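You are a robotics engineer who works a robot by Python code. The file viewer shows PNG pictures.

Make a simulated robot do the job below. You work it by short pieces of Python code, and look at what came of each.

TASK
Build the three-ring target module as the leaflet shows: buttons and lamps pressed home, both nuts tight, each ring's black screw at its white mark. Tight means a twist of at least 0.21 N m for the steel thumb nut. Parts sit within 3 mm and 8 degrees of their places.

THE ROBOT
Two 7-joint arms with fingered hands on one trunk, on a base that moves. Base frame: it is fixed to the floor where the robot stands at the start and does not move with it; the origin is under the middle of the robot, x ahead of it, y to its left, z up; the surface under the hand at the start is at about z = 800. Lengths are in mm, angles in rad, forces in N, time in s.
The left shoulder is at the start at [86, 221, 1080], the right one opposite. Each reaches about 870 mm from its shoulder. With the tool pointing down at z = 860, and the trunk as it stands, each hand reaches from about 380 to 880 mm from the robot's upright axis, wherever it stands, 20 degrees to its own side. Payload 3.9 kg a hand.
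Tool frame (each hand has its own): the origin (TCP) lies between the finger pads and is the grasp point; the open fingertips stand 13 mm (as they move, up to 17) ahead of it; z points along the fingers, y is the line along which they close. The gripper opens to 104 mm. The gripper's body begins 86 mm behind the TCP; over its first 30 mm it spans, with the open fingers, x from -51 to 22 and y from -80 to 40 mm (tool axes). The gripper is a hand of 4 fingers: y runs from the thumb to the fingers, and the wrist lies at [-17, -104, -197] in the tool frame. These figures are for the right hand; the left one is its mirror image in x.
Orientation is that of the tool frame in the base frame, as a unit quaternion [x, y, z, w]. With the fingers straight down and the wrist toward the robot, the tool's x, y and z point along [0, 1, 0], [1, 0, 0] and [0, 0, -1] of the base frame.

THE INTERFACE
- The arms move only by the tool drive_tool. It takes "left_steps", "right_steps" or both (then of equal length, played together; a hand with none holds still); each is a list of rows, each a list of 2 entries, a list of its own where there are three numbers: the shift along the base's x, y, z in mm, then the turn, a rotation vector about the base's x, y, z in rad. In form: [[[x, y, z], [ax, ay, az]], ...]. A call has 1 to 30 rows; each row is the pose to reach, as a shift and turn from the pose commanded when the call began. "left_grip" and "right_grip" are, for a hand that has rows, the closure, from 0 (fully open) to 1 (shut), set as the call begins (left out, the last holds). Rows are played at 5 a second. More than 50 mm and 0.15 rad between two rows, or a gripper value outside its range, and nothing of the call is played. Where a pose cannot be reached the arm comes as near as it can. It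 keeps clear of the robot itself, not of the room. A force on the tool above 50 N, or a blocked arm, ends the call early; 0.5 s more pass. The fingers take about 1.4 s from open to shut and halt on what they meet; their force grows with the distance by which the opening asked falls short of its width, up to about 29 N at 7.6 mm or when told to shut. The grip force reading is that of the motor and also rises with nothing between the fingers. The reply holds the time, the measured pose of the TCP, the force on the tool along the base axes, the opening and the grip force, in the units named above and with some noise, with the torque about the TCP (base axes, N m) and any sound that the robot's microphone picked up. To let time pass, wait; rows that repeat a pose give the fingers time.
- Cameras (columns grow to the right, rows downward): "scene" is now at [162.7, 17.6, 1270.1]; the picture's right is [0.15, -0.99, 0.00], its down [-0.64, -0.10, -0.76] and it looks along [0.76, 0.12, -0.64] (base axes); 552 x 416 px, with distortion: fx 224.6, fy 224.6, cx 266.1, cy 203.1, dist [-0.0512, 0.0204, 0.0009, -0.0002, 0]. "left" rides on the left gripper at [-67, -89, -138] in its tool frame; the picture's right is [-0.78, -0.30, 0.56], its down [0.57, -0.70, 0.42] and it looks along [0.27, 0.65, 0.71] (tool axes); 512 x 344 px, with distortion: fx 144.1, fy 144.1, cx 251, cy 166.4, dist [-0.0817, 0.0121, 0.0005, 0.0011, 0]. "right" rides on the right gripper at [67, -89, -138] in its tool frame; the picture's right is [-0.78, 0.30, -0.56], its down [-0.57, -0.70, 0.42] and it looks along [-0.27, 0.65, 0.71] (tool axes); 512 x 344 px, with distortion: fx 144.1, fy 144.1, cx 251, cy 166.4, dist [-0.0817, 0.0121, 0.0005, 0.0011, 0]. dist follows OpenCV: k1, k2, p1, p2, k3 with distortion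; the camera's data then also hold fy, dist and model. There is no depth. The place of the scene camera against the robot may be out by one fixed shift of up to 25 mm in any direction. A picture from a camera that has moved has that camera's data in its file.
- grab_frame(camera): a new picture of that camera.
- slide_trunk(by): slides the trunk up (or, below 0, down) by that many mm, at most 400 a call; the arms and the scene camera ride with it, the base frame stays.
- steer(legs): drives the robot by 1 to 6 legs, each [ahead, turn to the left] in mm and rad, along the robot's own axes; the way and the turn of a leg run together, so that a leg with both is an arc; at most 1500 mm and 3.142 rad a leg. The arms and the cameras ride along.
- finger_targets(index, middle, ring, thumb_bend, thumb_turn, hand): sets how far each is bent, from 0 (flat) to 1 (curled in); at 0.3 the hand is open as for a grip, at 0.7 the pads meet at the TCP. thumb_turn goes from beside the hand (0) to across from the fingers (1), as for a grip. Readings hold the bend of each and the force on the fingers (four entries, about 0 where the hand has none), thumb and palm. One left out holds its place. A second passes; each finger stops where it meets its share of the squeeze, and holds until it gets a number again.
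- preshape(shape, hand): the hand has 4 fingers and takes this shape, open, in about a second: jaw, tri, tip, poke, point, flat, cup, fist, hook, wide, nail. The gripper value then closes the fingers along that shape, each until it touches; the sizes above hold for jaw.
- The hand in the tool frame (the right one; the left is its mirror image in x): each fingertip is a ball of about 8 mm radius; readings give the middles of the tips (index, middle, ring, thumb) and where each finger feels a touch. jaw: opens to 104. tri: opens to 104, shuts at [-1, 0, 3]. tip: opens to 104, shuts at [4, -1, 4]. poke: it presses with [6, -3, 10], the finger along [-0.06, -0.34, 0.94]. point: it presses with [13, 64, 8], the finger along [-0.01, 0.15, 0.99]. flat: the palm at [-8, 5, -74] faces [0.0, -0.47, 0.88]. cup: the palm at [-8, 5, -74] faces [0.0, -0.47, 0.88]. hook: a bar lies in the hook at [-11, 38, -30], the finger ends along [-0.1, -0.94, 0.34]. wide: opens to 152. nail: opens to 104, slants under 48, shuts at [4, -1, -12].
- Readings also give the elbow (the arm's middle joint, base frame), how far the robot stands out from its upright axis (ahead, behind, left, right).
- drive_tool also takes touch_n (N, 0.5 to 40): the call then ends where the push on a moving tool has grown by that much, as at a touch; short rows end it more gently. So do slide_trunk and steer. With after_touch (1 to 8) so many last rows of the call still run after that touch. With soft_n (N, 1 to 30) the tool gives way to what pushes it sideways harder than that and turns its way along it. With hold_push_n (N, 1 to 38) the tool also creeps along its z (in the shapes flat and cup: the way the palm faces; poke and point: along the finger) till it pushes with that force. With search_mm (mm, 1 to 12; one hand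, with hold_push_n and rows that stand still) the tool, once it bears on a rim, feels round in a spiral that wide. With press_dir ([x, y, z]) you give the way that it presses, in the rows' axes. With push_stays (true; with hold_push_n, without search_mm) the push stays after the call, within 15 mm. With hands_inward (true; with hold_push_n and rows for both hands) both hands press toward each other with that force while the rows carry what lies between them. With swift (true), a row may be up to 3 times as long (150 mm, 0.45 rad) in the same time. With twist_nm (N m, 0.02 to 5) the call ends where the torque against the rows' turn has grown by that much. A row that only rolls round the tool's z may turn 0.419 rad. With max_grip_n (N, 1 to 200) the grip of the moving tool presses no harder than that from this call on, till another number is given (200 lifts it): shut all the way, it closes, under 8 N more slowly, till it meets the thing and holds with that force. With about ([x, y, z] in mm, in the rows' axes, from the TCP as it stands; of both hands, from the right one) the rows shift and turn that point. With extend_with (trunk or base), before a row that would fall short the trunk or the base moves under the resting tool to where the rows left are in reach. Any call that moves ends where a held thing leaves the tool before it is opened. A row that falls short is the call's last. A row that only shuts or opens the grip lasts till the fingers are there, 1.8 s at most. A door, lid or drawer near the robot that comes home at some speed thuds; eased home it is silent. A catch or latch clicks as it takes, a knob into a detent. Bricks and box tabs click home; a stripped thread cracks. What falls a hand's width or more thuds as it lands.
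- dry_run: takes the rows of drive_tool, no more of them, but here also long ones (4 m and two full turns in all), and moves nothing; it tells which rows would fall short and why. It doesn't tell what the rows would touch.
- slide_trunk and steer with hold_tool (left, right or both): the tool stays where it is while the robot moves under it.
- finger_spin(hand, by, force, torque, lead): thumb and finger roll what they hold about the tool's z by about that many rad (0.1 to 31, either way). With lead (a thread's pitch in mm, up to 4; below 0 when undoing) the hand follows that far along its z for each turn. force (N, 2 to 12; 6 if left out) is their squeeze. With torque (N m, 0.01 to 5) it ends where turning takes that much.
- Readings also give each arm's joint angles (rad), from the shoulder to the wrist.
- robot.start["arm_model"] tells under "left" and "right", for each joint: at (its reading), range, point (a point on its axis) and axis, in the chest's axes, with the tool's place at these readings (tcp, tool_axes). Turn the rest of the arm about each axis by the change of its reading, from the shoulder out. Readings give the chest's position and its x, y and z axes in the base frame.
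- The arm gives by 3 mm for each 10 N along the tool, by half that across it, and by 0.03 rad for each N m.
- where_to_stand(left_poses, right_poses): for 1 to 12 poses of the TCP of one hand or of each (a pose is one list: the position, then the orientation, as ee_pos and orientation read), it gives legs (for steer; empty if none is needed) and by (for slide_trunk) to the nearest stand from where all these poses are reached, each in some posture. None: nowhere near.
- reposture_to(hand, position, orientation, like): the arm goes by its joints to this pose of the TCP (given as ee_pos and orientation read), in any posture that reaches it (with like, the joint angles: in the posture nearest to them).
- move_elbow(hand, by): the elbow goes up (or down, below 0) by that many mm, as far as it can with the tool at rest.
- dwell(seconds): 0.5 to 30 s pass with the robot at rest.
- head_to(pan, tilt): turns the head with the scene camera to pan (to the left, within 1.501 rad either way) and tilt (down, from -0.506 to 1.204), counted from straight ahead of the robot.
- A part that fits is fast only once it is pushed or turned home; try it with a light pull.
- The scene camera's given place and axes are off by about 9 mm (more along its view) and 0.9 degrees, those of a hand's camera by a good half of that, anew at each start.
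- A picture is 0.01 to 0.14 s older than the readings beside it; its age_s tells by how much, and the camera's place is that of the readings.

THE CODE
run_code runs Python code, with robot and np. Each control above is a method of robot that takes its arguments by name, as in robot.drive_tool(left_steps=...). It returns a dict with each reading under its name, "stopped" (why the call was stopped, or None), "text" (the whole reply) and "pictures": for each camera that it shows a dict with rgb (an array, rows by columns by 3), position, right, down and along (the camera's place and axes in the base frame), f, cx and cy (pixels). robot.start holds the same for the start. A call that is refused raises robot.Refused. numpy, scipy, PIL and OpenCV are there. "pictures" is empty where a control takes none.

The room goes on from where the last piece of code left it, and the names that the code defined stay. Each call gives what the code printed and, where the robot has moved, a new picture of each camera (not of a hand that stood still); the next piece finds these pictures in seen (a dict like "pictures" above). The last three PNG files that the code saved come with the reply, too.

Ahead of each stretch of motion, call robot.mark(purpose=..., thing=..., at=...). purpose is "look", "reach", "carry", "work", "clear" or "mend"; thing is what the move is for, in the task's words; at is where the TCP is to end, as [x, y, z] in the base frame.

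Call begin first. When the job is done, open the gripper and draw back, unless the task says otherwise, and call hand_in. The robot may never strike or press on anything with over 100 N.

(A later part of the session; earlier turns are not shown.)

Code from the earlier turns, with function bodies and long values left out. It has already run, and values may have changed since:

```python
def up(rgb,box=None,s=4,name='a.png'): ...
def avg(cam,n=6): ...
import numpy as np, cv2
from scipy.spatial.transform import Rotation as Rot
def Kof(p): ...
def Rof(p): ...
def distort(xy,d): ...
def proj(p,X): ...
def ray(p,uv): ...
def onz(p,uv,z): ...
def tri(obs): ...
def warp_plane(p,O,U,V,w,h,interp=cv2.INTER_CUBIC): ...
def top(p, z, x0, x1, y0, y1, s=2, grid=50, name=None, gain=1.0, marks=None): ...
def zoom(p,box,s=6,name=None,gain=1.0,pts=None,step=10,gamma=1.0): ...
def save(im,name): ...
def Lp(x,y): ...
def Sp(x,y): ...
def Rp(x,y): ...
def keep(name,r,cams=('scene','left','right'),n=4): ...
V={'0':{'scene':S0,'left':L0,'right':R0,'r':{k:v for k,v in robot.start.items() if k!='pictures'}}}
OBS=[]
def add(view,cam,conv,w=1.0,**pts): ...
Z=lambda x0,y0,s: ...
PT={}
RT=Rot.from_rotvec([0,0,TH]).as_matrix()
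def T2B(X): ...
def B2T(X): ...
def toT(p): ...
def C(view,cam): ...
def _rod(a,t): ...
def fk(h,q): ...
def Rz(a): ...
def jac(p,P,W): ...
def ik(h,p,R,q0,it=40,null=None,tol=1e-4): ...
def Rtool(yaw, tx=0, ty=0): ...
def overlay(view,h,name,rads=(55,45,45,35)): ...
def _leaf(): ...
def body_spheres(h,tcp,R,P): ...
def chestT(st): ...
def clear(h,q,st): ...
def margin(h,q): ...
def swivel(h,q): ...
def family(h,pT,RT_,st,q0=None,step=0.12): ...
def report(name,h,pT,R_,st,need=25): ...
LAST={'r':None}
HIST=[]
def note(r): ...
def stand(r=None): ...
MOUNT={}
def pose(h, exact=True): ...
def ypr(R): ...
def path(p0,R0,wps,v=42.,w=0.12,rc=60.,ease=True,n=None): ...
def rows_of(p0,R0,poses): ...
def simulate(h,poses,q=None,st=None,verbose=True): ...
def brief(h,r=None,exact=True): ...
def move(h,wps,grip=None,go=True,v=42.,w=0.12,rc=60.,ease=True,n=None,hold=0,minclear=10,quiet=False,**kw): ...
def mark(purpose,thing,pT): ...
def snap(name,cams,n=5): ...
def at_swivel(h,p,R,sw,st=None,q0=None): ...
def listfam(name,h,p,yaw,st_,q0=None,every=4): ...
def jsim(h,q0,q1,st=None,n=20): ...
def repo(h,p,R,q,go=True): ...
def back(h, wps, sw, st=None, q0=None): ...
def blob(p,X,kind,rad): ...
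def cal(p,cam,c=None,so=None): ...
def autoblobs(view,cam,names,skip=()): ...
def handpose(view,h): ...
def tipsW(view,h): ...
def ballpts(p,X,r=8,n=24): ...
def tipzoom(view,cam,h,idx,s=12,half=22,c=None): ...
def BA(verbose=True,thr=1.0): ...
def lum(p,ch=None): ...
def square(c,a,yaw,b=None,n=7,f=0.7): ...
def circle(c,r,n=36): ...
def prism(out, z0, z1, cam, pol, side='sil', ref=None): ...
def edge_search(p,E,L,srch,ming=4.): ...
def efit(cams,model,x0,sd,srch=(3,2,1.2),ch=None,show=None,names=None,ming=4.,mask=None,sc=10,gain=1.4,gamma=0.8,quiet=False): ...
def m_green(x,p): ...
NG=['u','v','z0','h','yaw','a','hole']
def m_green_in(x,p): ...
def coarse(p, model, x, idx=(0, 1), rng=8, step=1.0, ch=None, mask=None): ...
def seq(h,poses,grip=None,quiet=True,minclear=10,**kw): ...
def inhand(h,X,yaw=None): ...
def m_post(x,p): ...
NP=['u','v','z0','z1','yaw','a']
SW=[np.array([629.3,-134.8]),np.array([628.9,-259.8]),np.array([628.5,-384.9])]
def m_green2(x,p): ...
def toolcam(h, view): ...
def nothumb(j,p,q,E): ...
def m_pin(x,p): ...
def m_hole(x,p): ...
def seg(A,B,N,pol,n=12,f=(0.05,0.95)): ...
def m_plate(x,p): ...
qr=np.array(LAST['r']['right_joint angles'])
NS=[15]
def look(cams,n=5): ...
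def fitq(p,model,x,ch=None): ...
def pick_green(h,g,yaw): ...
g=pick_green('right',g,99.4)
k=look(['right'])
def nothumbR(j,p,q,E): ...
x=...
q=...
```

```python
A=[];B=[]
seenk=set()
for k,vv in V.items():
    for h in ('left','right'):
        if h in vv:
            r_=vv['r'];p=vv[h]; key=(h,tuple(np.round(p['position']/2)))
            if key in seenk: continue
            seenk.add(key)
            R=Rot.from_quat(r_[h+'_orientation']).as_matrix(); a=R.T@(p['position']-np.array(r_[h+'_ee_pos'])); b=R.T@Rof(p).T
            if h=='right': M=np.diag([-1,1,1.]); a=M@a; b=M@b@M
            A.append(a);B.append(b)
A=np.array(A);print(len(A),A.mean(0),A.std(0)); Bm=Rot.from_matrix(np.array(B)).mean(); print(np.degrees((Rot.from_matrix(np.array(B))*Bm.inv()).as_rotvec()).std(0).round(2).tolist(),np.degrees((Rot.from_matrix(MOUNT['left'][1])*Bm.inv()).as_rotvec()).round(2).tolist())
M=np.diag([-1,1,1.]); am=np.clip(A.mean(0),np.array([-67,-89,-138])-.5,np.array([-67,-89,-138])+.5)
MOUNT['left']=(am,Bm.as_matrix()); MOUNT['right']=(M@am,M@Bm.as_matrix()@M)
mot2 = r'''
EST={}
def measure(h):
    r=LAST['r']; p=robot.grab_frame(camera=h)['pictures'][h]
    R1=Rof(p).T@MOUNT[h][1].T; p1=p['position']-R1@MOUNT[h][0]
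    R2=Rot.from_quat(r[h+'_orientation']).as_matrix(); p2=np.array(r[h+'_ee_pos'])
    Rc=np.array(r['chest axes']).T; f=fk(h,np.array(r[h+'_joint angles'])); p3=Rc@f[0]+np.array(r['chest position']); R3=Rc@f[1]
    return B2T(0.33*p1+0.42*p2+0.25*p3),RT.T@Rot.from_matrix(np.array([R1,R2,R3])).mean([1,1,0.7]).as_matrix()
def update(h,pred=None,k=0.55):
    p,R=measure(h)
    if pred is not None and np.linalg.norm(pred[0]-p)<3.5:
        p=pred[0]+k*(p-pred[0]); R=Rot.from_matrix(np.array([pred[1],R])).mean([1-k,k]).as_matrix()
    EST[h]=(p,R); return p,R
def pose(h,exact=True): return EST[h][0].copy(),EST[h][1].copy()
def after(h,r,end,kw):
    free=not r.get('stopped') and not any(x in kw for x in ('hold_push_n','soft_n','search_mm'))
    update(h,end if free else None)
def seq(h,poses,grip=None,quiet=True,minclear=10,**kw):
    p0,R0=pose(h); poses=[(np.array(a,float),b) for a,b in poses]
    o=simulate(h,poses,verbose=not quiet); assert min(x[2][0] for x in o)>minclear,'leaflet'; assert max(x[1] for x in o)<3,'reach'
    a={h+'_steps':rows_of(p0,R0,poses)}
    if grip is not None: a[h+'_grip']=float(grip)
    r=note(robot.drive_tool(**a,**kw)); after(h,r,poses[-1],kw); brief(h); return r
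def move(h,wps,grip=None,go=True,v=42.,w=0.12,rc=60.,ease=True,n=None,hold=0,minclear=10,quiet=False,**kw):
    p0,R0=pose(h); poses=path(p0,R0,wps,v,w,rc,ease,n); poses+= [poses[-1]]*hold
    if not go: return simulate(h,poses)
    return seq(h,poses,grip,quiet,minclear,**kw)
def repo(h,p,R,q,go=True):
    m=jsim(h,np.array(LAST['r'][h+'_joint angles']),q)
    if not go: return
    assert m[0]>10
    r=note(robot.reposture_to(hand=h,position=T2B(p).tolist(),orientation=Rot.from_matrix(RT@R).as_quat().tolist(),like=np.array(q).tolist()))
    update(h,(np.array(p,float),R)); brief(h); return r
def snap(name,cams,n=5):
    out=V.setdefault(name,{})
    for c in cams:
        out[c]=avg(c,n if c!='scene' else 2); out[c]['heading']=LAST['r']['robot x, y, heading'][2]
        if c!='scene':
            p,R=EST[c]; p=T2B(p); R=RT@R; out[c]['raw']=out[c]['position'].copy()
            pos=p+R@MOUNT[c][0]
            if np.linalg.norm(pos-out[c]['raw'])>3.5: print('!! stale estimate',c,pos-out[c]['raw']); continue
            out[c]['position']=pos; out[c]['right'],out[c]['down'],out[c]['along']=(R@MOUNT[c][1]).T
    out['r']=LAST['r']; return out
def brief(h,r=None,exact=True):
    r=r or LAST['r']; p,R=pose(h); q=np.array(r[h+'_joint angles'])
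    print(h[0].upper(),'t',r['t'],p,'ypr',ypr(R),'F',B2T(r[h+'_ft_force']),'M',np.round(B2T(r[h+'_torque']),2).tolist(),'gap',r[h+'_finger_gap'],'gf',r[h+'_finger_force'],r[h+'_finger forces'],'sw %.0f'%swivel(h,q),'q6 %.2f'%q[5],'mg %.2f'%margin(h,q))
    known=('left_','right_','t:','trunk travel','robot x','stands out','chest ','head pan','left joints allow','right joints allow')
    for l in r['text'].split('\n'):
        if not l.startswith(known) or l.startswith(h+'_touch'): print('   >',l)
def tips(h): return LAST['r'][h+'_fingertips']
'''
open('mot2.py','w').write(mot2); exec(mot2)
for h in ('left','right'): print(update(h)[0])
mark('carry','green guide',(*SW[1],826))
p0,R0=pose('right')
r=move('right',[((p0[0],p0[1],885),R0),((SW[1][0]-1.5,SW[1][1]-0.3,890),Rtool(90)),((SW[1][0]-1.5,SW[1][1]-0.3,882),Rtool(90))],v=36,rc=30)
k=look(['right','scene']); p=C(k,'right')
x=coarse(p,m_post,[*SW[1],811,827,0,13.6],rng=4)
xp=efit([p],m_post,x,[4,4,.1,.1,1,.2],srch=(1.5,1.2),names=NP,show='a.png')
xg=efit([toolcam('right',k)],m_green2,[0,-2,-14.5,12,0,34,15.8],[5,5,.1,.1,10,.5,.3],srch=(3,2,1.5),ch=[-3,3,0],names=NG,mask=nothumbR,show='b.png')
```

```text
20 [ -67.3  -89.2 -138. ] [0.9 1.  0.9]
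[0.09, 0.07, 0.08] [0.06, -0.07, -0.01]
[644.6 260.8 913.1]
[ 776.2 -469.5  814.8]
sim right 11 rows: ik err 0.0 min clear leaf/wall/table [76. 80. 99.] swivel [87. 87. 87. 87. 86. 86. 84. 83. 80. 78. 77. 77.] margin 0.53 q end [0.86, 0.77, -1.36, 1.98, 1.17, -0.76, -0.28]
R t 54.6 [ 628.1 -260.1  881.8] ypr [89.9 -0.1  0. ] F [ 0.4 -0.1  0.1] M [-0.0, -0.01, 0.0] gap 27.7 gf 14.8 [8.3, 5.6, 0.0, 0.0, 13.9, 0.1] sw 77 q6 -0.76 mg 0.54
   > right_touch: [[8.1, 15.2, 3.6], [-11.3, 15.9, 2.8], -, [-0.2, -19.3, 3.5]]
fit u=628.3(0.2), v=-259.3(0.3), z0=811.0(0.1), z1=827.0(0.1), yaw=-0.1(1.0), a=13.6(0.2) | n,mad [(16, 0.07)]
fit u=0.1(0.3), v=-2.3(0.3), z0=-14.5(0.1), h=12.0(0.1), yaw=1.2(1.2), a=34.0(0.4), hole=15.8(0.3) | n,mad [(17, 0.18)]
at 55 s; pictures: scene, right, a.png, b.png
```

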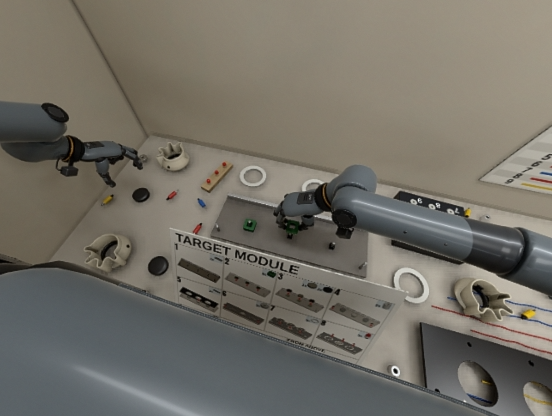

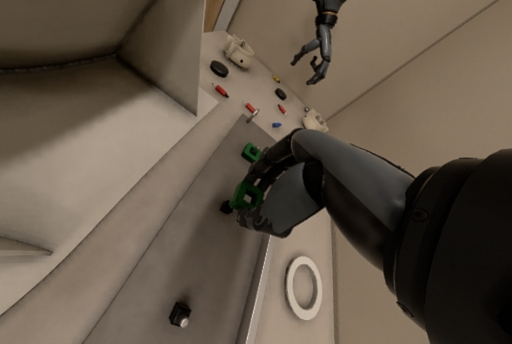

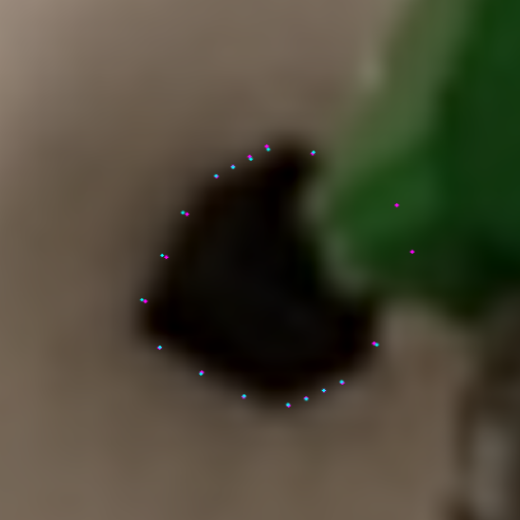

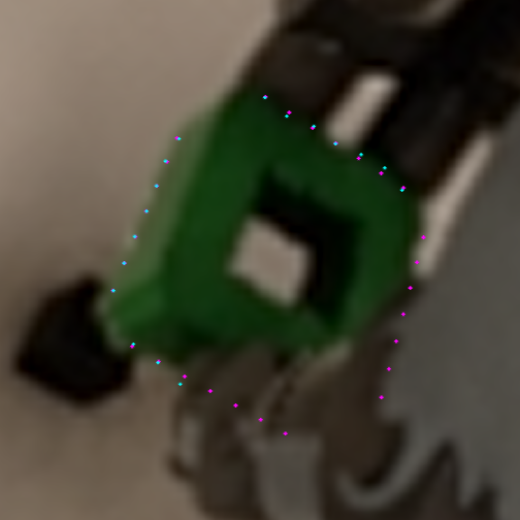

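```python
def m_thru(x,p):
    u,v,z0,hh,yaw,a,b=x
    P,N=square((u,v),b,yaw,n=7,f=0.85); d=p['position'][:2]-P; near=(d*N).sum(1)>0
    E=np.column_stack([P,np.where(near,z0+hh,z0),N,np.zeros(len(P)),np.full(len(P),-1),np.ones(len(P))])
    # keep the points that lie inside the other opening
    c=p['position']; zo=np.where(near,z0,z0+hh); Q=c[:2]+(P-c[:2])*((zo-c[2])/(E[:,2]-c[2]))[:,None]
    L=(Q-[u,v])@Rz(np.radians(yaw))[:2,:2]; E[:,7]=np.abs(L).max(1)<b/2-0.8
    return E
def m_held(x,p):
    u,v,z0,hh,yaw,a,b=x
    T=prism(square((u,v),b,yaw,n=5,f=0.6),0,z0+hh,p,1,'far')
    return np.vstack([m_thru(x,p),T])
print('left earlier'); efit([toolcam('left','10')],m_held,[0,0.5,-13.3,12,0,34,16],[5,5,.1,.1,3,.5,1],srch=(1.5,1.2),names=NG)
xh=efit([toolcam('right',k)],m_held,[0,-2,-14.5,12,0,34,16],[5,5,.1,.1,3,.5,1],srch=(1.5,1.2),names=NG,show='a.png')
def tcp_for(target,off,yaw):  # off=(along tool y, along tool x)
    return np.array(target[:2])-Rz(np.radians(yaw))[:2,:2]@np.array(off[:2])
off=0.7*xh[:2]+0.3*xg[:2]; P_=tcp_for(xp,off,89.3); print(P_)
r=seq('right',[((*P_,z),Rtool(89.3)) for z in (877,872,867,862,857,852,848,845,843,841,839,837,835,832,830,828,826.5,825,824,823,822,821)],touch_n=3.0)
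```

```text
left earlier
fit u=0.2(0.2), v=1.1(0.2), z0=-13.3(0.1), h=12.0(0.1), yaw=-0.0(1.6), a=34.0(0.5), hole=15.0(0.3) | n,mad [(25, 0.13)]
fit u=0.1(0.2), v=-1.9(0.2), z0=-14.5(0.1), h=12.0(0.1), yaw=0.4(1.4), a=34.0(0.5), hole=15.3(0.2) | n,mad [(25, 0.1)]
[ 626.2 -259.3]
R t 57.4 [ 627.1 -258.3  842. ] ypr [89.4 -0.2 -0. ] F [ 1.2  0.7 -0.5] M [0.05, -0.01, 0.01] gap 27.7 gf 14.8 [8.4, 6.1, 0.0, 0.0, 13.5, 0.0] sw 76 q6 -0.70 mg 0.63
   > right_touch: [[8.5, 14.9, 4.6], [-11.2, 14.8, 2.9], -, [0.3, -19.1, 2.6]]
   > stopped in row 11 (right hand): the force on the tool changed by as much as was asked; the commanded pose now lies on the row's line, as far along as the tool got
at 57 s; pictures: scene, right, a.png
```

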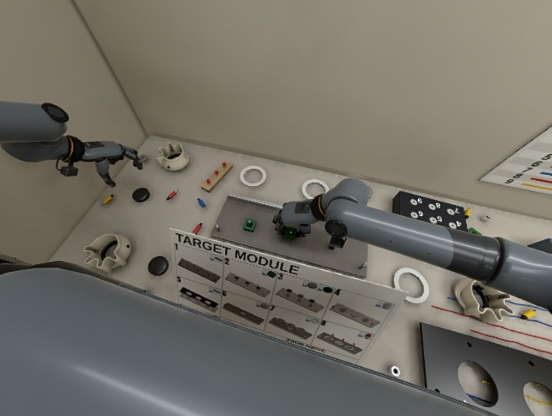

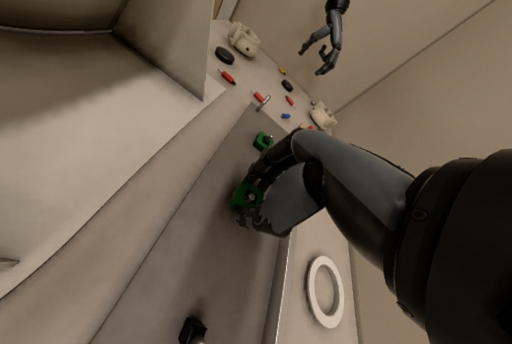

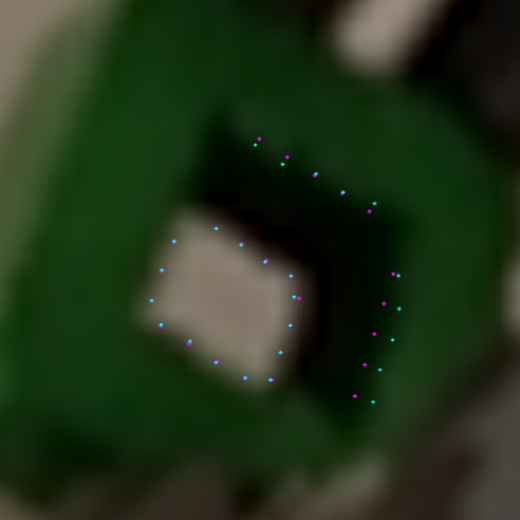

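```python
def search(h,push=6,mm=3,**kw):
    r=note(robot.drive_tool(**{h+'_steps':[[[0,0,0],[0,0,0]]]*5},hold_push_n=push,search_mm=mm,**kw)); update(h); brief(h); return r
k=look(['right']); p=C(k,'right')
x=efit([p],m_pin,[628.5,-259.5,841,3.6],[3,3,.1,.3],srch=(2,1.5,1.2),names=['u','v','z','r'])
ph,Rh=pose('right'); print('hole',ph[:2]+Rz(np.radians(89.4))[:2,:2]@off)
mark('work','green guide',(*SW[1],826))
r=search('right')
k=look(['right']); zoom(V[k]['right'],(200,150,290,240),8,'a.png',gain=2.2,gamma=0.8)
```

```text
fit u=629.9(0.2), v=-257.7(0.2), z=841.0(0.1), r=4.0(0.1) | n,mad [(16, 0.15)]
hole [ 629.1 -258.2]
R t 76.2 [ 626.6 -256.7  825.2] ypr [89.3  0.1 -0. ] F [ 3.1 -2.7  2.1] M [-0.01, 0.0, -0.02] gap 28.5 gf 14.8 [8.2, 4.7, 0.0, 0.1, 15.3, 0.0] sw 74 q6 -0.69 mg 0.68
   > right_touch: [[7.9, 13.8, 4.1], [-11.1, 15.3, 2.8], -, [-0.3, -19.3, 2.9]]
   > the right tool went since the first touch: [-0.6, 1.1, -0.6]
at 76 s; pictures: scene, right, a.png
```

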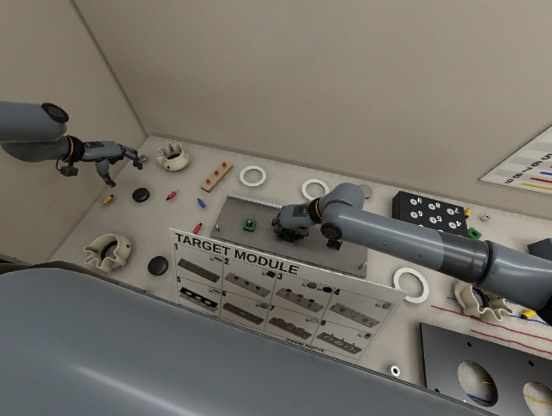

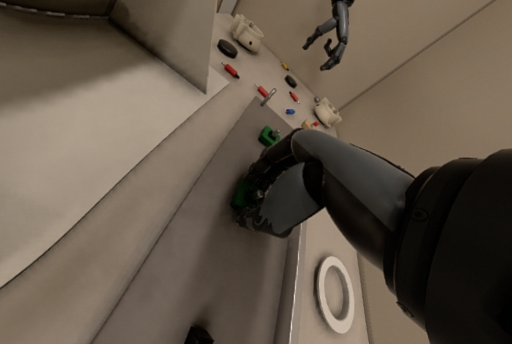

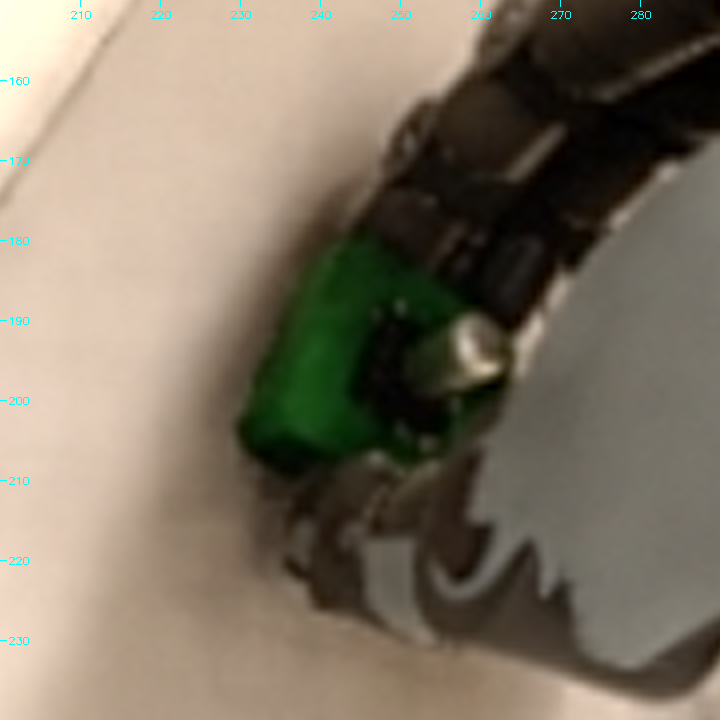

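```python
mark('clear','green guide',(*SW[1],900))
p0,R0=pose('right')
r=seq('right',[(p0+[0.5,-1,0.5],R0)]*2,grip=0.5)
mark('reach','green guide',(*g3[:2],814))
p0,R0=pose('right')
r=move('right',[((p0[0],p0[1],905),R0),((700,-550,920),Rtool(45)),((*g3[:2],905),Rtool(-35.5))],v=45,w=0.135,rc=40)
k=look(['right','scene']); p=C(k,'right')
x=coarse(p,m_green,g3,rng=5)
g=efit([p],m_green,x,[5,5,.1,.1,10,.3,.3],srch=(1.5,1.2),names=NG,show='a.png')
zoom(V[k]['right'],(0,0,380,344),4,'b.png',gain=1.2,step=20)
```

```text
R t 77.1 [ 626.1 -257.1  826.3] ypr [89.3  0.   0. ] F [-0.4 -0.2 -0.2] M [0.02, 0.0, -0.03] gap 34.4 gf 0.2 [0.1, 0.0, 0.1, 0.0, 0.0, 0.1] sw 74 q6 -0.69 mg 0.67
sim right 21 rows: ik err 0.0 min clear leaf/wall/table [ 64.  76. 115.] swivel [ 75.  80.  92. 101. 101.  98.  92.  89.] margin 0.34 q end [0.39, 1.27, -0.8, 1.52, 0.63, -0.83, 1.26]
R t 81.9 [ 791.7 -820.2  904.6] ypr [-35.4   0.1  -0. ] F [ 0.   0.3 -0.3] M [0.03, -0.02, -0.02] gap 51.8 gf 0.1 [0.0, 0.1, 0.0, 0.0, 0.1, 0.1] sw 89 q6 -0.84 mg 1.00
fit u=791.4(0.1), v=-824.8(0.1), z0=799.8(0.1), h=12.0(0.1), yaw=-35.2(0.8), a=34.4(0.2), hole=15.9(0.3) | n,mad [(40, 0.1)]
at 82 s; pictures: scene, right, a.png, b.png
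```

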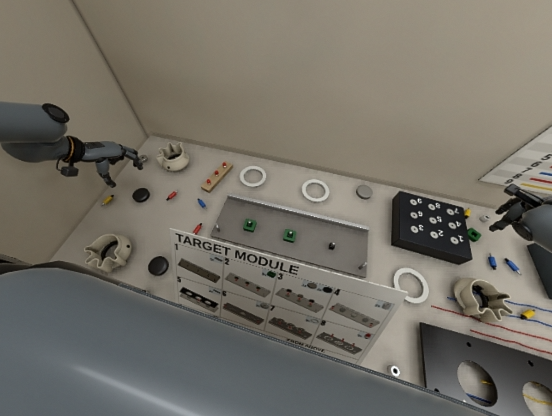

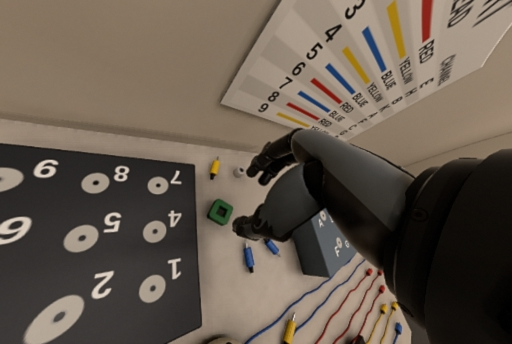

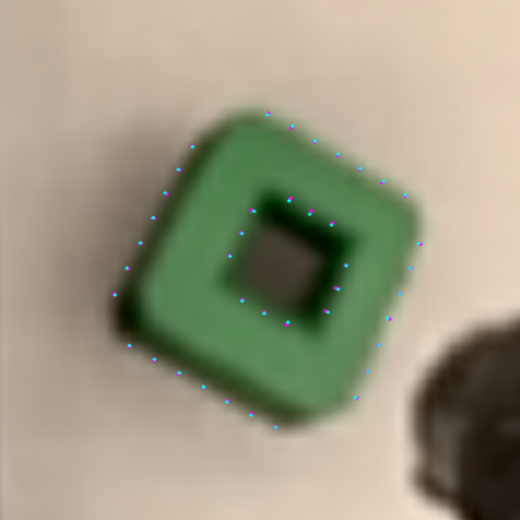

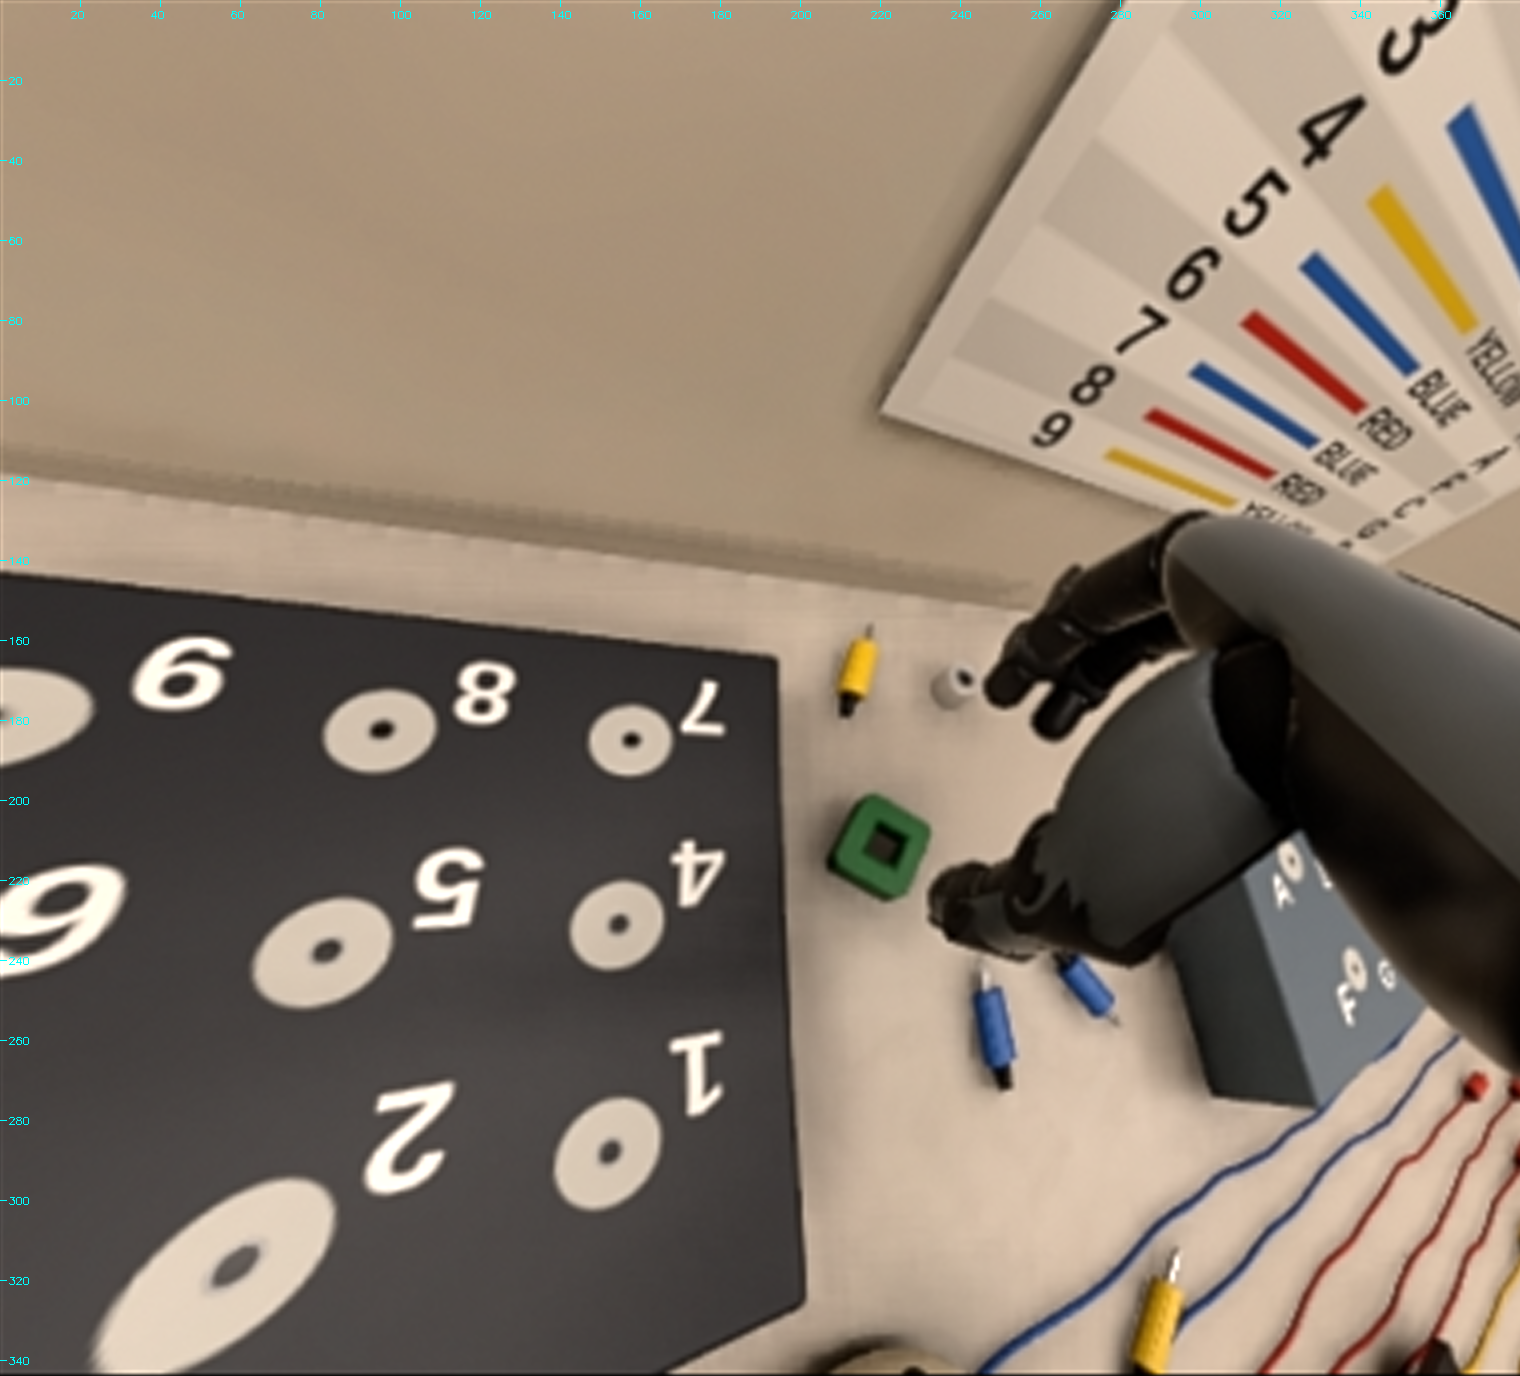

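```python
k3=k
p=C(k3,'right')
SOCK={n:onz(p,(x/4,y/4),850) for n,(x,y) in {7:(631,740),8:(381,730),4:(619,924),5:(327,951),1:(609,1152),2:(236,1266)}.items()}
SOCK[9]=2*SOCK[8]-SOCK[7];SOCK[6]=2*SOCK[5]-SOCK[4];SOCK[3]=2*SOCK[2]-SOCK[1]
print({n:v.round(1).tolist() for n,v in SOCK.items()})
def m_disc(x,p): return prism(circle(x[:2],x[3],20),x[2],x[2],p,-1,'top')
def pseudo(view,cam,name,model,x0,zc,w=1.5,rng=3,minq=0.55,ch=None,sd=None,srch=(1.5,1.2)):
    p=C(view,cam); uv=proj(p,[x0[0],x0[1],zc])
    if not np.all(np.isfinite(uv)) or uv[0]<8 or uv[1]<8 or uv[0]>p['rgb'].shape[1]-8 or uv[1]>p['rgb'].shape[0]-8: return None
    c=(np.array([x0[0],x0[1],zc])-p['position'])@Rof(p).T
    if np.hypot(c[0],c[1])/c[2]>2.2: return None
    x=coarse(p,model,x0,rng=rng,step=1.0,ch=ch); s_=[4,4]+[0.01]*(len(x0)-2) if sd is None else sd
    x=efit([p],model,x,s_,srch=srch,quiet=True,ch=ch); q=fitq(p,model,x,ch)
    if q<minq: return None
    OBS[:]=[o for o in OBS if not(o[0]==view and o[1]==cam and o[2]==name)]
    OBS.append((view,cam,name,proj(p,[x[0],x[1],zc]),w)); PT.setdefault(name,T2B([x0[0],x0[1],zc]))
    return np.round(x[:2]-np.array(x0[:2]),1).tolist()
x=efit([p],m_disc,[*SOCK[4],13],[2,2,.01,3],names='uvzr'); rs=x[3]
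print([(kk,[c for c in vv if c!='r']) for kk,vv in V.items()])
for v,c in (('4','right'),('5','right'),('14','right'),(k3,'right'),('4','scene'),('5','scene'),('3','right'),('4','left')):
    print(v,c,[pseudo(v,c,'sock%d'%n,m_disc,[*X,rs],850,rng=5,minq=0.8,sd=[4,4,.01,.5]) for n,X in SOCK.items()])
for v,c in (('4','right'),('5','right'),(k3,'right'),('3','right')): print(v,c,pseudo(v,c,'e_g3',m_green,[792,-823,800.3,12,-35.3,34.4,16],806,rng=5,minq=0.4))
for v,c in (('4','right'),('5','right'),('14','right'),('16','right'),('0','left'),('4','left'),('5','scene'),('4','scene'),('0','right')): print(v,c,pseudo(v,c,'e_g2',m_green,[777.2,-470,800.3,12,9.5,34.4,16],806))
for i in range(3):
    vs=[('5','left'),('6','left'),('7','left'),('8','left'),('0','left'),('5','scene'),('4','scene'),('5','right'),('4','right'),('10','left')]+([('14','right'),('16','right'),('17','right'),('18','right')] if i else [])+([('11','left'),('12','left')] if i else [])
    print(i,[pseudo(v,c,'e_post%d'%i,m_post,[*SW[i],811,827,0,13.6],819,minq=0.7) for v,c in vs])
for v in ('6','7','8','10','13'): print(v,autoblobs(v,'left',['redB','redC','btn2','blueA','btn1','redA','yellow'] if v in('13',) else ['redB','redC'] if v!='10' else []))
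print(autoblobs(k3,'right',['blueD']))
s=BA()
```

```text
{7: [824.7, -730.5, 850.0], 8: [827.7, -673.0, 850.0], 4: [773.5, -728.0, 850.0], 5: [776.4, -670.5, 850.0], 1: [722.1, -725.1, 850.0], 2: [724.9, -667.9, 850.0], 9: [830.7, -615.6, 850.0], 6: [779.3, -613.1, 850.0], 3: [727.7, -610.7, 850.0]}
fit u=773.6(0.1), v=-727.9(0.1), z=850.0(0.0), r=10.9(0.1) | n,mad [(20, 0.03)]
[('0', ['scene', 'left', 'right']), ('1', ['scene', 'left', 'right']), ('2', ['scene']), ('3', ['right']), ('4', ['scene', 'left', 'right']), ('5', ['left', 'scene', 'right']), ('6', ['left', 'scene', 'right']), ('7', ['left', 'scene']), ('8', ['left']), ('9', ['left']), ('10', ['left', 'scene']), ('11', ['left', 'scene']), ('12', ['left', 'scene']), ('13', ['left', 'scene']), ('14', ['right', 'scene']), ('16', ['right']), ('17', ['right']), ('18', ['right', 'scene']), ('19', ['right']), ('20', ['right']), ('21', ['right', 'scene'])]
4 right [[1.3, 4.2], [1.6, 3.5], [2.6, 4.2], [2.6, 3.4], [3.5, 3.8], [3.5, 3.3], [1.4, 2.6], [2.4, 2.2], [3.4, 2.7]]
5 right [[0.3, 3.7], [0.5, 2.8], [1.5, 3.6], [1.4, 2.8], [2.4, 3.2], [2.6, 2.6], [-0.2, 1.8], [1.3, 1.7], [2.6, 2.0]]
14 right [None, None, None, None, None, None, None, None, [1.8, 1.8]]
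21 right [[0.1, -0.0], [0.1, -0.1], [0.1, 0.2], [0.1, 0.1], [0.1, -0.1], [0.2, 0.1], None, None, None]
4 scene [[1.5, 0.4], [1.1, -0.6], [2.8, 0.5], [2.8, -0.6], [3.6, -0.3], [3.5, -0.8], [1.3, -2.0], [2.8, -1.9], [3.7, -1.8]]
5 scene [[2.1, 0.1], [2.1, -1.0], [2.8, 0.1], [2.4, -1.0], [4.0, -0.5], [3.9, -1.1], [1.8, -2.1], [2.5, -2.3], [4.1, -1.9]]
3 right [[0.8, 0.6], [1.0, -0.4], [2.1, 0.7], [2.1, -0.3], [2.9, 0.1], [3.0, -0.4], [0.6, -1.3], [1.6, -1.2], [3.7, -1.4]]
4 left [[-0.4, 2.7], [-0.5, 1.6], None, [0.9, 1.4], None, None, [-0.5, 0.1], [0.6, 0.2], [2.0, 0.2]]
4 right [0.9, 3.0]
5 right None
21 right [-0.7, -1.6]
3 right [-1.8, 0.2]
4 right [1.0, 0.9]
5 right [-0.5, -0.4]
14 right [-0.2, 0.7]
16 right [0.1, 0.4]
0 left [0.8, -0.9]
4 left [-0.1, 0.6]
5 scene [-0.5, -1.9]
4 scene [-0.3, -1.7]
0 right [-2.0, -1.0]
0 [[0.0, 1.2], [-0.4, -1.9], [0.3, 1.2], [-0.9, 0.0], [0.3, -0.4], [-0.5, 0.5], [-0.3, 0.4], [-0.7, 1.7], [0.3, 3.8], [0.2, -1.0]]
1 [[-0.1, 2.0], [-0.7, -1.8], [-0.1, 2.2], [-0.7, -0.4], [0.1, -0.5], [-1.0, 0.1], [-1.0, 0.0], [-0.5, 2.0], [0.4, 3.1], [0.6, -1.8], [-1.7, 4.0], [-1.2, 2.8], [-1.0, 3.8], [-0.6, 0.5], [-1.4, -0.3], [-1.9, -1.6]]
2 [[0.2, 2.5], [-1.5, 0.0], [-0.2, 4.4], [-1.5, 0.4], [0.1, -0.3], [-1.1, -0.2], [-1.1, -0.2], [-0.7, 1.3], None, [0.7, -2.5], [-1.8, 3.3], [-1.4, 2.9], [-0.8, 2.9], [-0.5, 0.7], [-1.6, 0.9], [-1.7, -1.9]]
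6 ['redB', 'redC']
7 ['redB', 'redC']
8 ['redB', 'redC']
10 []
13 ['redB', 'blueA', 'btn1', 'redA', 'yellow']
['blueD']
scene [0.27, -1.05, -0.03] [ -0.8  -1.8  -0.6  -8.9   9.9 -30.5] sd [0.5 0.9 0.8 0.5 0.6 1.4]
left [0.18, -0.07, -0.43] [-3.8 -1.9  6.3] sd [0.6 0.5 0.7]
right [0.1, -0.15, -0.32] [1.  1.  6.1] sd [0.6 0.5 0.7]
tip off [[-0.1, 0.7, 1.0], [-0.2, 0.6, 0.7], [-0.1, -0.7, 1.5], [-0.4, -0.8, 2.3]] res [[0.6, 0.4], [0.1, 0.6], [-0.2, -0.6], [0.4, 0.2], [-0.6, 0.2], [-0.3, -0.1], [0.5, 0.1], [0.3, -0.1], [0.4, 0.5], [0.3, 0.3], [-0.1, -1.3], [-0.3, -0.8], [-0.0, -0.6], [0.5, -0.5], [0.1, 0.1], [0.3, -0.4], [0.5, 0.5]]
1 left 39 rms 0.38 [('leafTL', [-1.4, -0.1])]; 1 right 30 rms 0.41 [('leafBR', [-0.2, 1.1])]; 1 scene 38 rms 0.39 []; 2 scene 31 rms 0.39 []; 0 scene 23 rms 0.41 []; 0 left 30 rms 0.42 []; 0 right 14 rms 0.80 [('leafTR', [1.3, 1.0])]; 3 right 16 rms 0.57 []; 4 scene 48 rms 0.32 []; 4 left 18 rms 0.40 []; 4 right 25 rms 0.41 []; 5 scene 22 rms 0.21 []; 5 left 19 rms 0.55 [('nut2', [1.6, -0.2])]; 5 right 24 rms 0.28 []; 14 right 4 rms 0.37 []; 21 right 8 rms 0.11 []; 16 right 3 rms 0.18 []; 6 left 5 rms 0.59 []; 7 left 5 rms 0.58 []; 8 left 5 rms 0.83 [('c_redC', [-1.7, -0.0])]; 10 left 3 rms 0.67 []; 17 right 2 rms 0.27 []; 18 right 2 rms 0.87 []; 11 left 2 rms 0.32 []; 12 left 2 rms 0.46 []; 13 left 5 rms 0.53 [];
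at 82 s; pictures: none, as the robot has not moved
```

```python
for n in PT:
    if n.startswith(('e_','sock')) or n in('sp1','sp2','grey','stud1','stud2','c_btn1','c_btn2','bbTFR'): print(n,B2T(PT[n]),end='; ')
print()
SW=[B2T(PT['e_post%d'%i])[:2] for i in range(3)]
p=C(k3,'right'); g=efit([p],m_green,[791.5,-823,800.3,12,-35.3,34.4,16],[5,5,.1,.1,10,.3,.3],srch=(2,1.5,1.2),names=NG)
def pick_green(h,g,yaw):
    r=move(h,[((*g[:2],836),Rtool(yaw))],grip=0.52,v=35,touch_n=None) if False else move(h,[((*g[:2],836),Rtool(yaw))],grip=0.52,v=35)
    k=look([h]); p=C(k,h)
    x=coarse(p,m_green,g,rng=4); g2_=efit([p],m_green,x,[5,5,.1,.1,10,.3,.3],srch=(1.5,1.2),names=NG,show='a.png')
    qq=fitq(p,m_green,g2_); print('quality',qq)
    if qq<0.6: return None
    yaw+=((g2_[4]-yaw+45)%90-45)*0.6; R=Rtool(yaw)
    r=move(h,[((*g2_[:2],813.8),R)],v=10,quiet=True)
    p0,R0=pose(h)
    r=seq(h,[(p0,R0)]*3,grip=1.0,max_grip_n=15)
    return g2_
g=pick_green('right',g,-35.3); zg=pose('right')[0][2]-800.4; print(zg)
```

```text
bbTFR [ 675.3 -760.6  854.1]; grey [ 862.4 -475.1  811.5]; sp1 [ 364.  -559.4  820.6]; sp2 [ 863.2 -868.4  814.7]; stud1 [588.7 -48.9 851.5]; stud2 [ 586.6 -473.5  852. ]; c_btn1 [642.  260.7 804.9]; c_btn2 [440.1  79.3 804.6]; sock7 [ 823.4 -728.   852.8]; sock8 [ 826.2 -671.6  853. ]; sock4 [ 772.9 -725.3  853.3]; sock5 [ 775.8 -669.   853.1]; sock1 [ 722.5 -722.6  853.8]; sock2 [ 725.4 -666.4  853.6]; sock9 [ 828.4 -615.   853.8]; sock6 [ 778.5 -612.7  853.5]; sock3 [ 728.2 -609.9  854. ]; e_g3 [ 790.7 -821.9  807.1]; e_g2 [ 776.1 -471.3  805.9]; e_post0 [ 628.3 -134.8  819.8]; e_post1 [ 627.2 -260.   819.7]; e_post2 [ 626.7 -385.3  819.8]; 
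fit u=790.7(0.1), v=-822.5(0.1), z0=800.3(0.1), h=12.0(0.1), yaw=-35.3(0.8), a=34.4(0.2), hole=15.9(0.3) | n,mad [(40, 0.09)]
sim right 4 rows: ik err 0.0 min clear leaf/wall/table [220.  77. 103.] swivel [88. 87. 86. 85. 85.] margin 1.03 q end [0.37, 1.11, -0.84, 1.32, 0.52, -0.72, 1.27]
R t 83.0 [ 790.4 -821.8  835.6] ypr [-35.3  -0.1   0.1] F [-0.9  1.2 -0.8] M [0.01, -0.01, -0.04] gap 49.8 gf 0.1 [0.0, 0.0, 0.0, 0.0, 0.0, 0.1] sw 85 q6 -0.72 mg 1.19
fit u=789.9(0.1), v=-822.7(0.1), z0=800.3(0.1), h=12.0(0.1), yaw=-35.6(0.7), a=34.7(0.2), hole=15.9(0.3) | n,mad [(36, 0.07)]
quality 0.85
R t 84.3 [ 790.5 -822.2  813.6] ypr [-35.5  -0.    0.1] F [-1.   0.2  0.4] M [-0.01, -0.03, 0.0] gap 49.8 gf 0.1 [0.0, 0.1, 0.0, 0.0, 0.0, 0.0] sw 84 q6 -0.68 mg 1.22
R t 86.0 [ 790.4 -822.6  813.8] ypr [-35.6  -0.    0.1] F [0.7 0.1 0.2] M [-0.01, -0.01, 0.04] gap 27.9 gf 15.3 [7.4, 7.2, 0.1, 0.0, 14.6, 0.0] sw 85 q6 -0.68 mg 1.22
   > right_touch: [[8.8, 16.3, 3.8], [-11.4, 17.3, 4.2], -, [-0.9, -17.8, 2.8]]
13.401489940519696
at 86 s; pictures: scene, right, a.png
```

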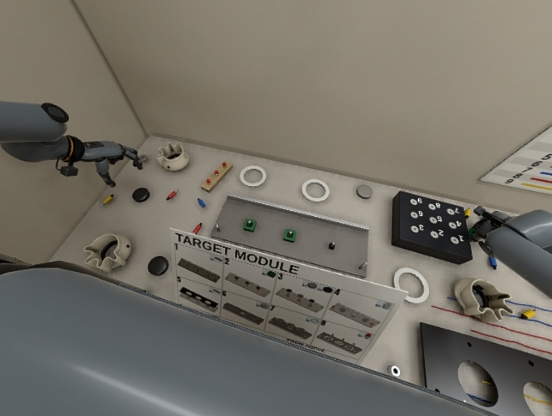

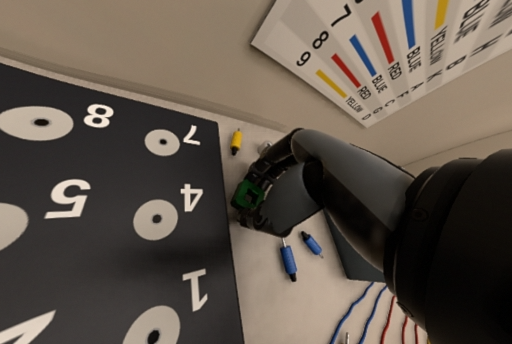

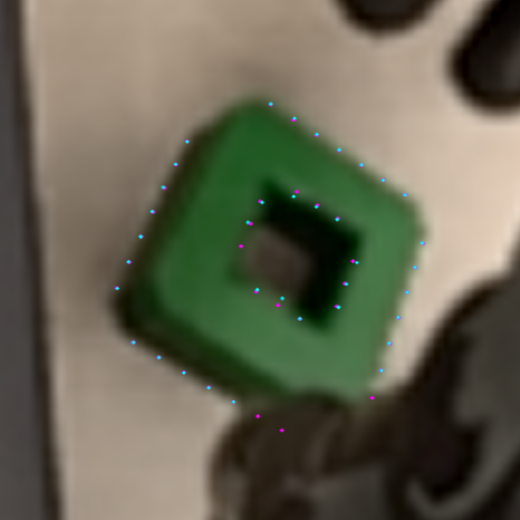

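```python
mark('carry','green guide',(*SW[2],825))
p0,R0=pose('right')
r=move('right',[((p0[0],p0[1],905),R0),((700,-600,915),Rtool(30)),((*SW[2],900),Rtool(90)),((*SW[2],882),Rtool(90))],v=45,w=0.135,rc=30)
k=look(['right','scene']); p=C(k,'right')
x=coarse(p,m_post,[*SW[2],811.5,827.7,0,13.6],rng=4)
xp=efit([p],m_post,x,[4,4,.1,.1,1,.2],srch=(1.5,1.2),names=NP,show='a.png')
xh=efit([toolcam('right',k)],m_held,[0,0,-zg,12,0,34,15.3],[5,5,.1,.1,3,.5,.3],srch=(2,1.5,1.2),names=NG,show='b.png')
```

```text
sim right 21 rows: ik err 0.0 min clear leaf/wall/table [ 71.  78. 102.] swivel [ 86.  93.  99. 103. 103.  98.  91.  89.] margin 0.34 q end [0.77, 1.12, -1.28, 2.1, 1.45, -0.71, -0.63]
R t 90.6 [ 626.7 -385.8  882.4] ypr [89.9  0.1 -0.1] F [ 0.2  0.6 -0.8] M [-0.02, 0.02, 0.01] gap 27.8 gf 14.8 [7.3, 6.9, 0.0, 0.0, 14.1, 0.0] sw 89 q6 -0.71 mg 0.41
   > right_touch: [[8.6, 15.8, 4.0], [-10.3, 16.3, 3.8], -, [0.3, -18.4, 2.6]]
fit u=626.7(0.2), v=-384.9(0.2), z0=811.5(0.1), z1=827.7(0.1), yaw=-0.2(1.0), a=13.5(0.2) | n,mad [(17, 0.04)]
fit u=-1.1(0.2), v=-0.3(0.2), z0=-13.4(0.1), h=12.0(0.1), yaw=-0.9(1.3), a=34.0(0.5), hole=15.3(0.2) | n,mad [(24, 0.08)]
at 91 s; pictures: scene, right, a.png, b.png
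```

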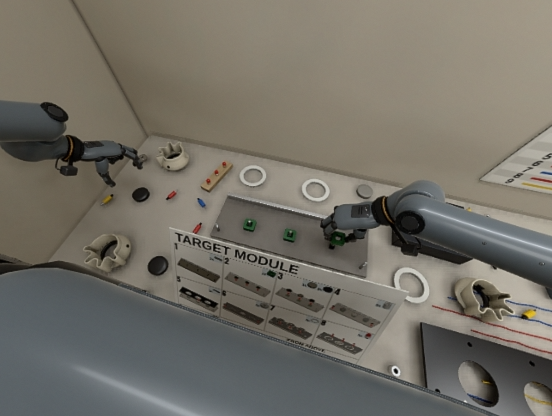

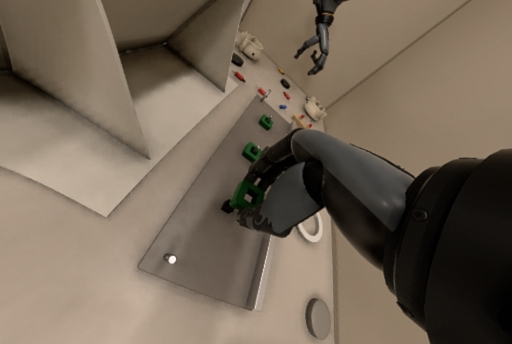

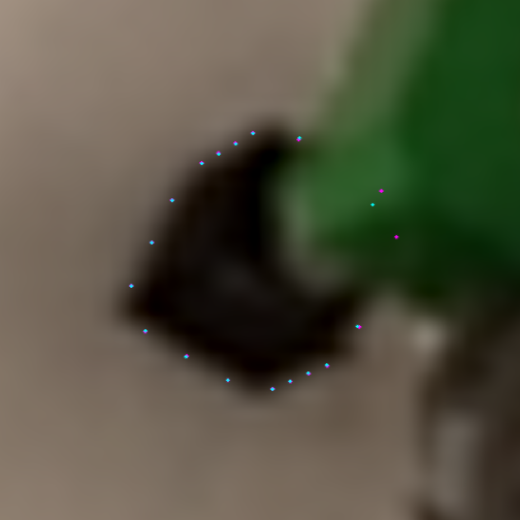

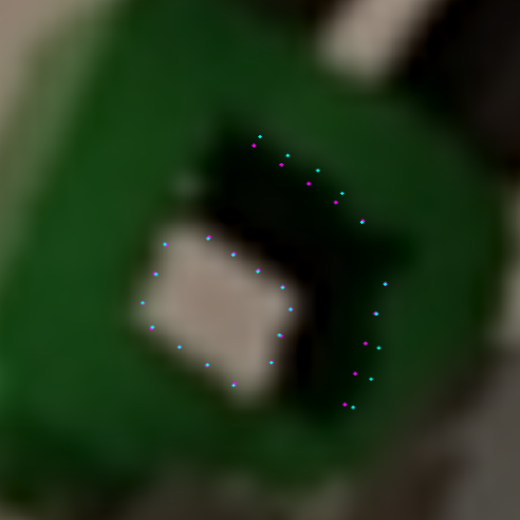

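```python
P_=tcp_for(xp,xh,90.3); print(P_)
r=seq('right',[((*P_,z),Rtool(90.3)) for z in (877,872,867,862,857,852,848,845,843,841.5,840,838.5,837,835,833,831,829,827.5,826,825,824,823,822)],touch_n=5.0)
if pose('right')[0][2]>830:
    k=look(['right']); p=C(k,'right')
    x=efit([p],m_pin,[*SW[2],841,3.6],[3,3,.1,.3],srch=(2,1.5,1.2),names=['u','v','z','r'])
    print('hole',pose('right')[0][:2]+Rz(np.radians(90.3))[:2,:2]@xh[:2])
    mark('work','green guide',(*SW[2],825))
    def push(h,n,rows=8,**kw):
        r=note(robot.drive_tool(**{h+'_steps':[[[0,0,0],[0,0,0]]]*rows},hold_push_n=n,**kw)); update(h); brief(h); return r
    r=push('right',6,8)
```

```text
[ 626.4 -383.8]
R t 95.8 [ 625.8 -382.7  825.3] ypr [90.2  0.1 -0.1] F [ 0.2 -0.7  0.1] M [0.0, -0.02, 0.0] gap 27.7 gf 15.4 [7.9, 7.0, 0.0, 0.1, 15.5, 0.0] sw 88 q6 -0.66 mg 0.55
   > right_touch: [[8.2, 15.9, 3.7], [-10.5, 15.2, 4.1], -, [-0.5, -18.9, 2.7]]
   > stopped in row 23 (right hand): the force on the tool changed by as much as was asked; the commanded pose now lies on the row's line, as far along as the tool got
at 96 s; pictures: scene, right
```

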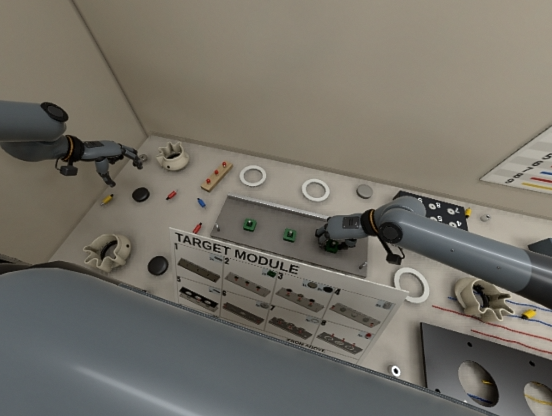

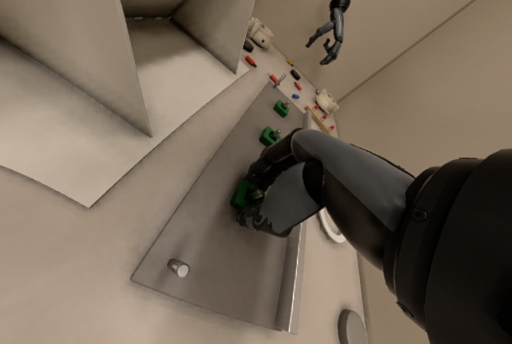

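```python
kk=look(['right'])
def m_cyl(x,p,pol=1):
    u,v,z0,hh,r=x[:5]; return prism(circle((u,v),r,40),z0,z0+hh,p,pol)
NC=['u','v','z0','h','r']
b2=efit([C(*k) for k in (('5','left'),('6','left'),('0','left'),('0','scene'),('5','scene'),('5','right'))],m_cyl,[440,79,800.5,9,27],[4,4,2,4,3],names=NC,show='a.png')
b1=efit([C(*k) for k in (('5','left'),('13','left'),('0','left'),('0','scene'),('13','scene'),('4','left'))],m_cyl,[642,261,800.5,9,27],[4,4,2,4,3],names=NC)
gb=efit([C(*k) for k in (('17','right'),('21','scene'),('5','right'),(kk,'right'),('0','left'),('23','right'))],m_cyl,[862,-475,800.5,10,26],[4,4,2,4,3],names=NC,show='b.png',ming=2)
save(np.hstack([zoom(V['17']['right'],(265,215,325,280),9,gain=1.6),zoom(V['6']['left'],(170,280,240,344),9,gain=1.8)[:576][:, :630] if False else cv2.resize(zoom(V['6']['left'],(170,279,240,344),9,gain=1.8),(630,585))]),'c.png')
```

```text
fit u=441.2(0.1), v=77.3(0.1), z0=801.2(0.4), h=11.2(0.5), r=26.9(0.1) | n,mad [(30, 0.66), (39, 0.16), (39, 0.19), (39, 0.52), (40, 0.17), (39, 0.19)]
fit u=642.9(0.2), v=259.2(0.2), z0=800.2(0.4), h=11.2(0.5), r=26.9(0.1) | n,mad [(39, 0.16), (40, 0.14), (40, 0.26), (39, 0.22), (39, 0.13), (38, 0.35)]
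fit u=864.9(0.3), v=-476.4(0.1), z0=799.8(0.3), h=12.9(0.4), r=26.9(0.2) | n,mad [(31, 0.55), (39, 0.09), (39, 0.27), (22, 0.27), (40, 0.17), (40, 0.11)]
at 96 s; pictures: a.png, b.png, c.png
```

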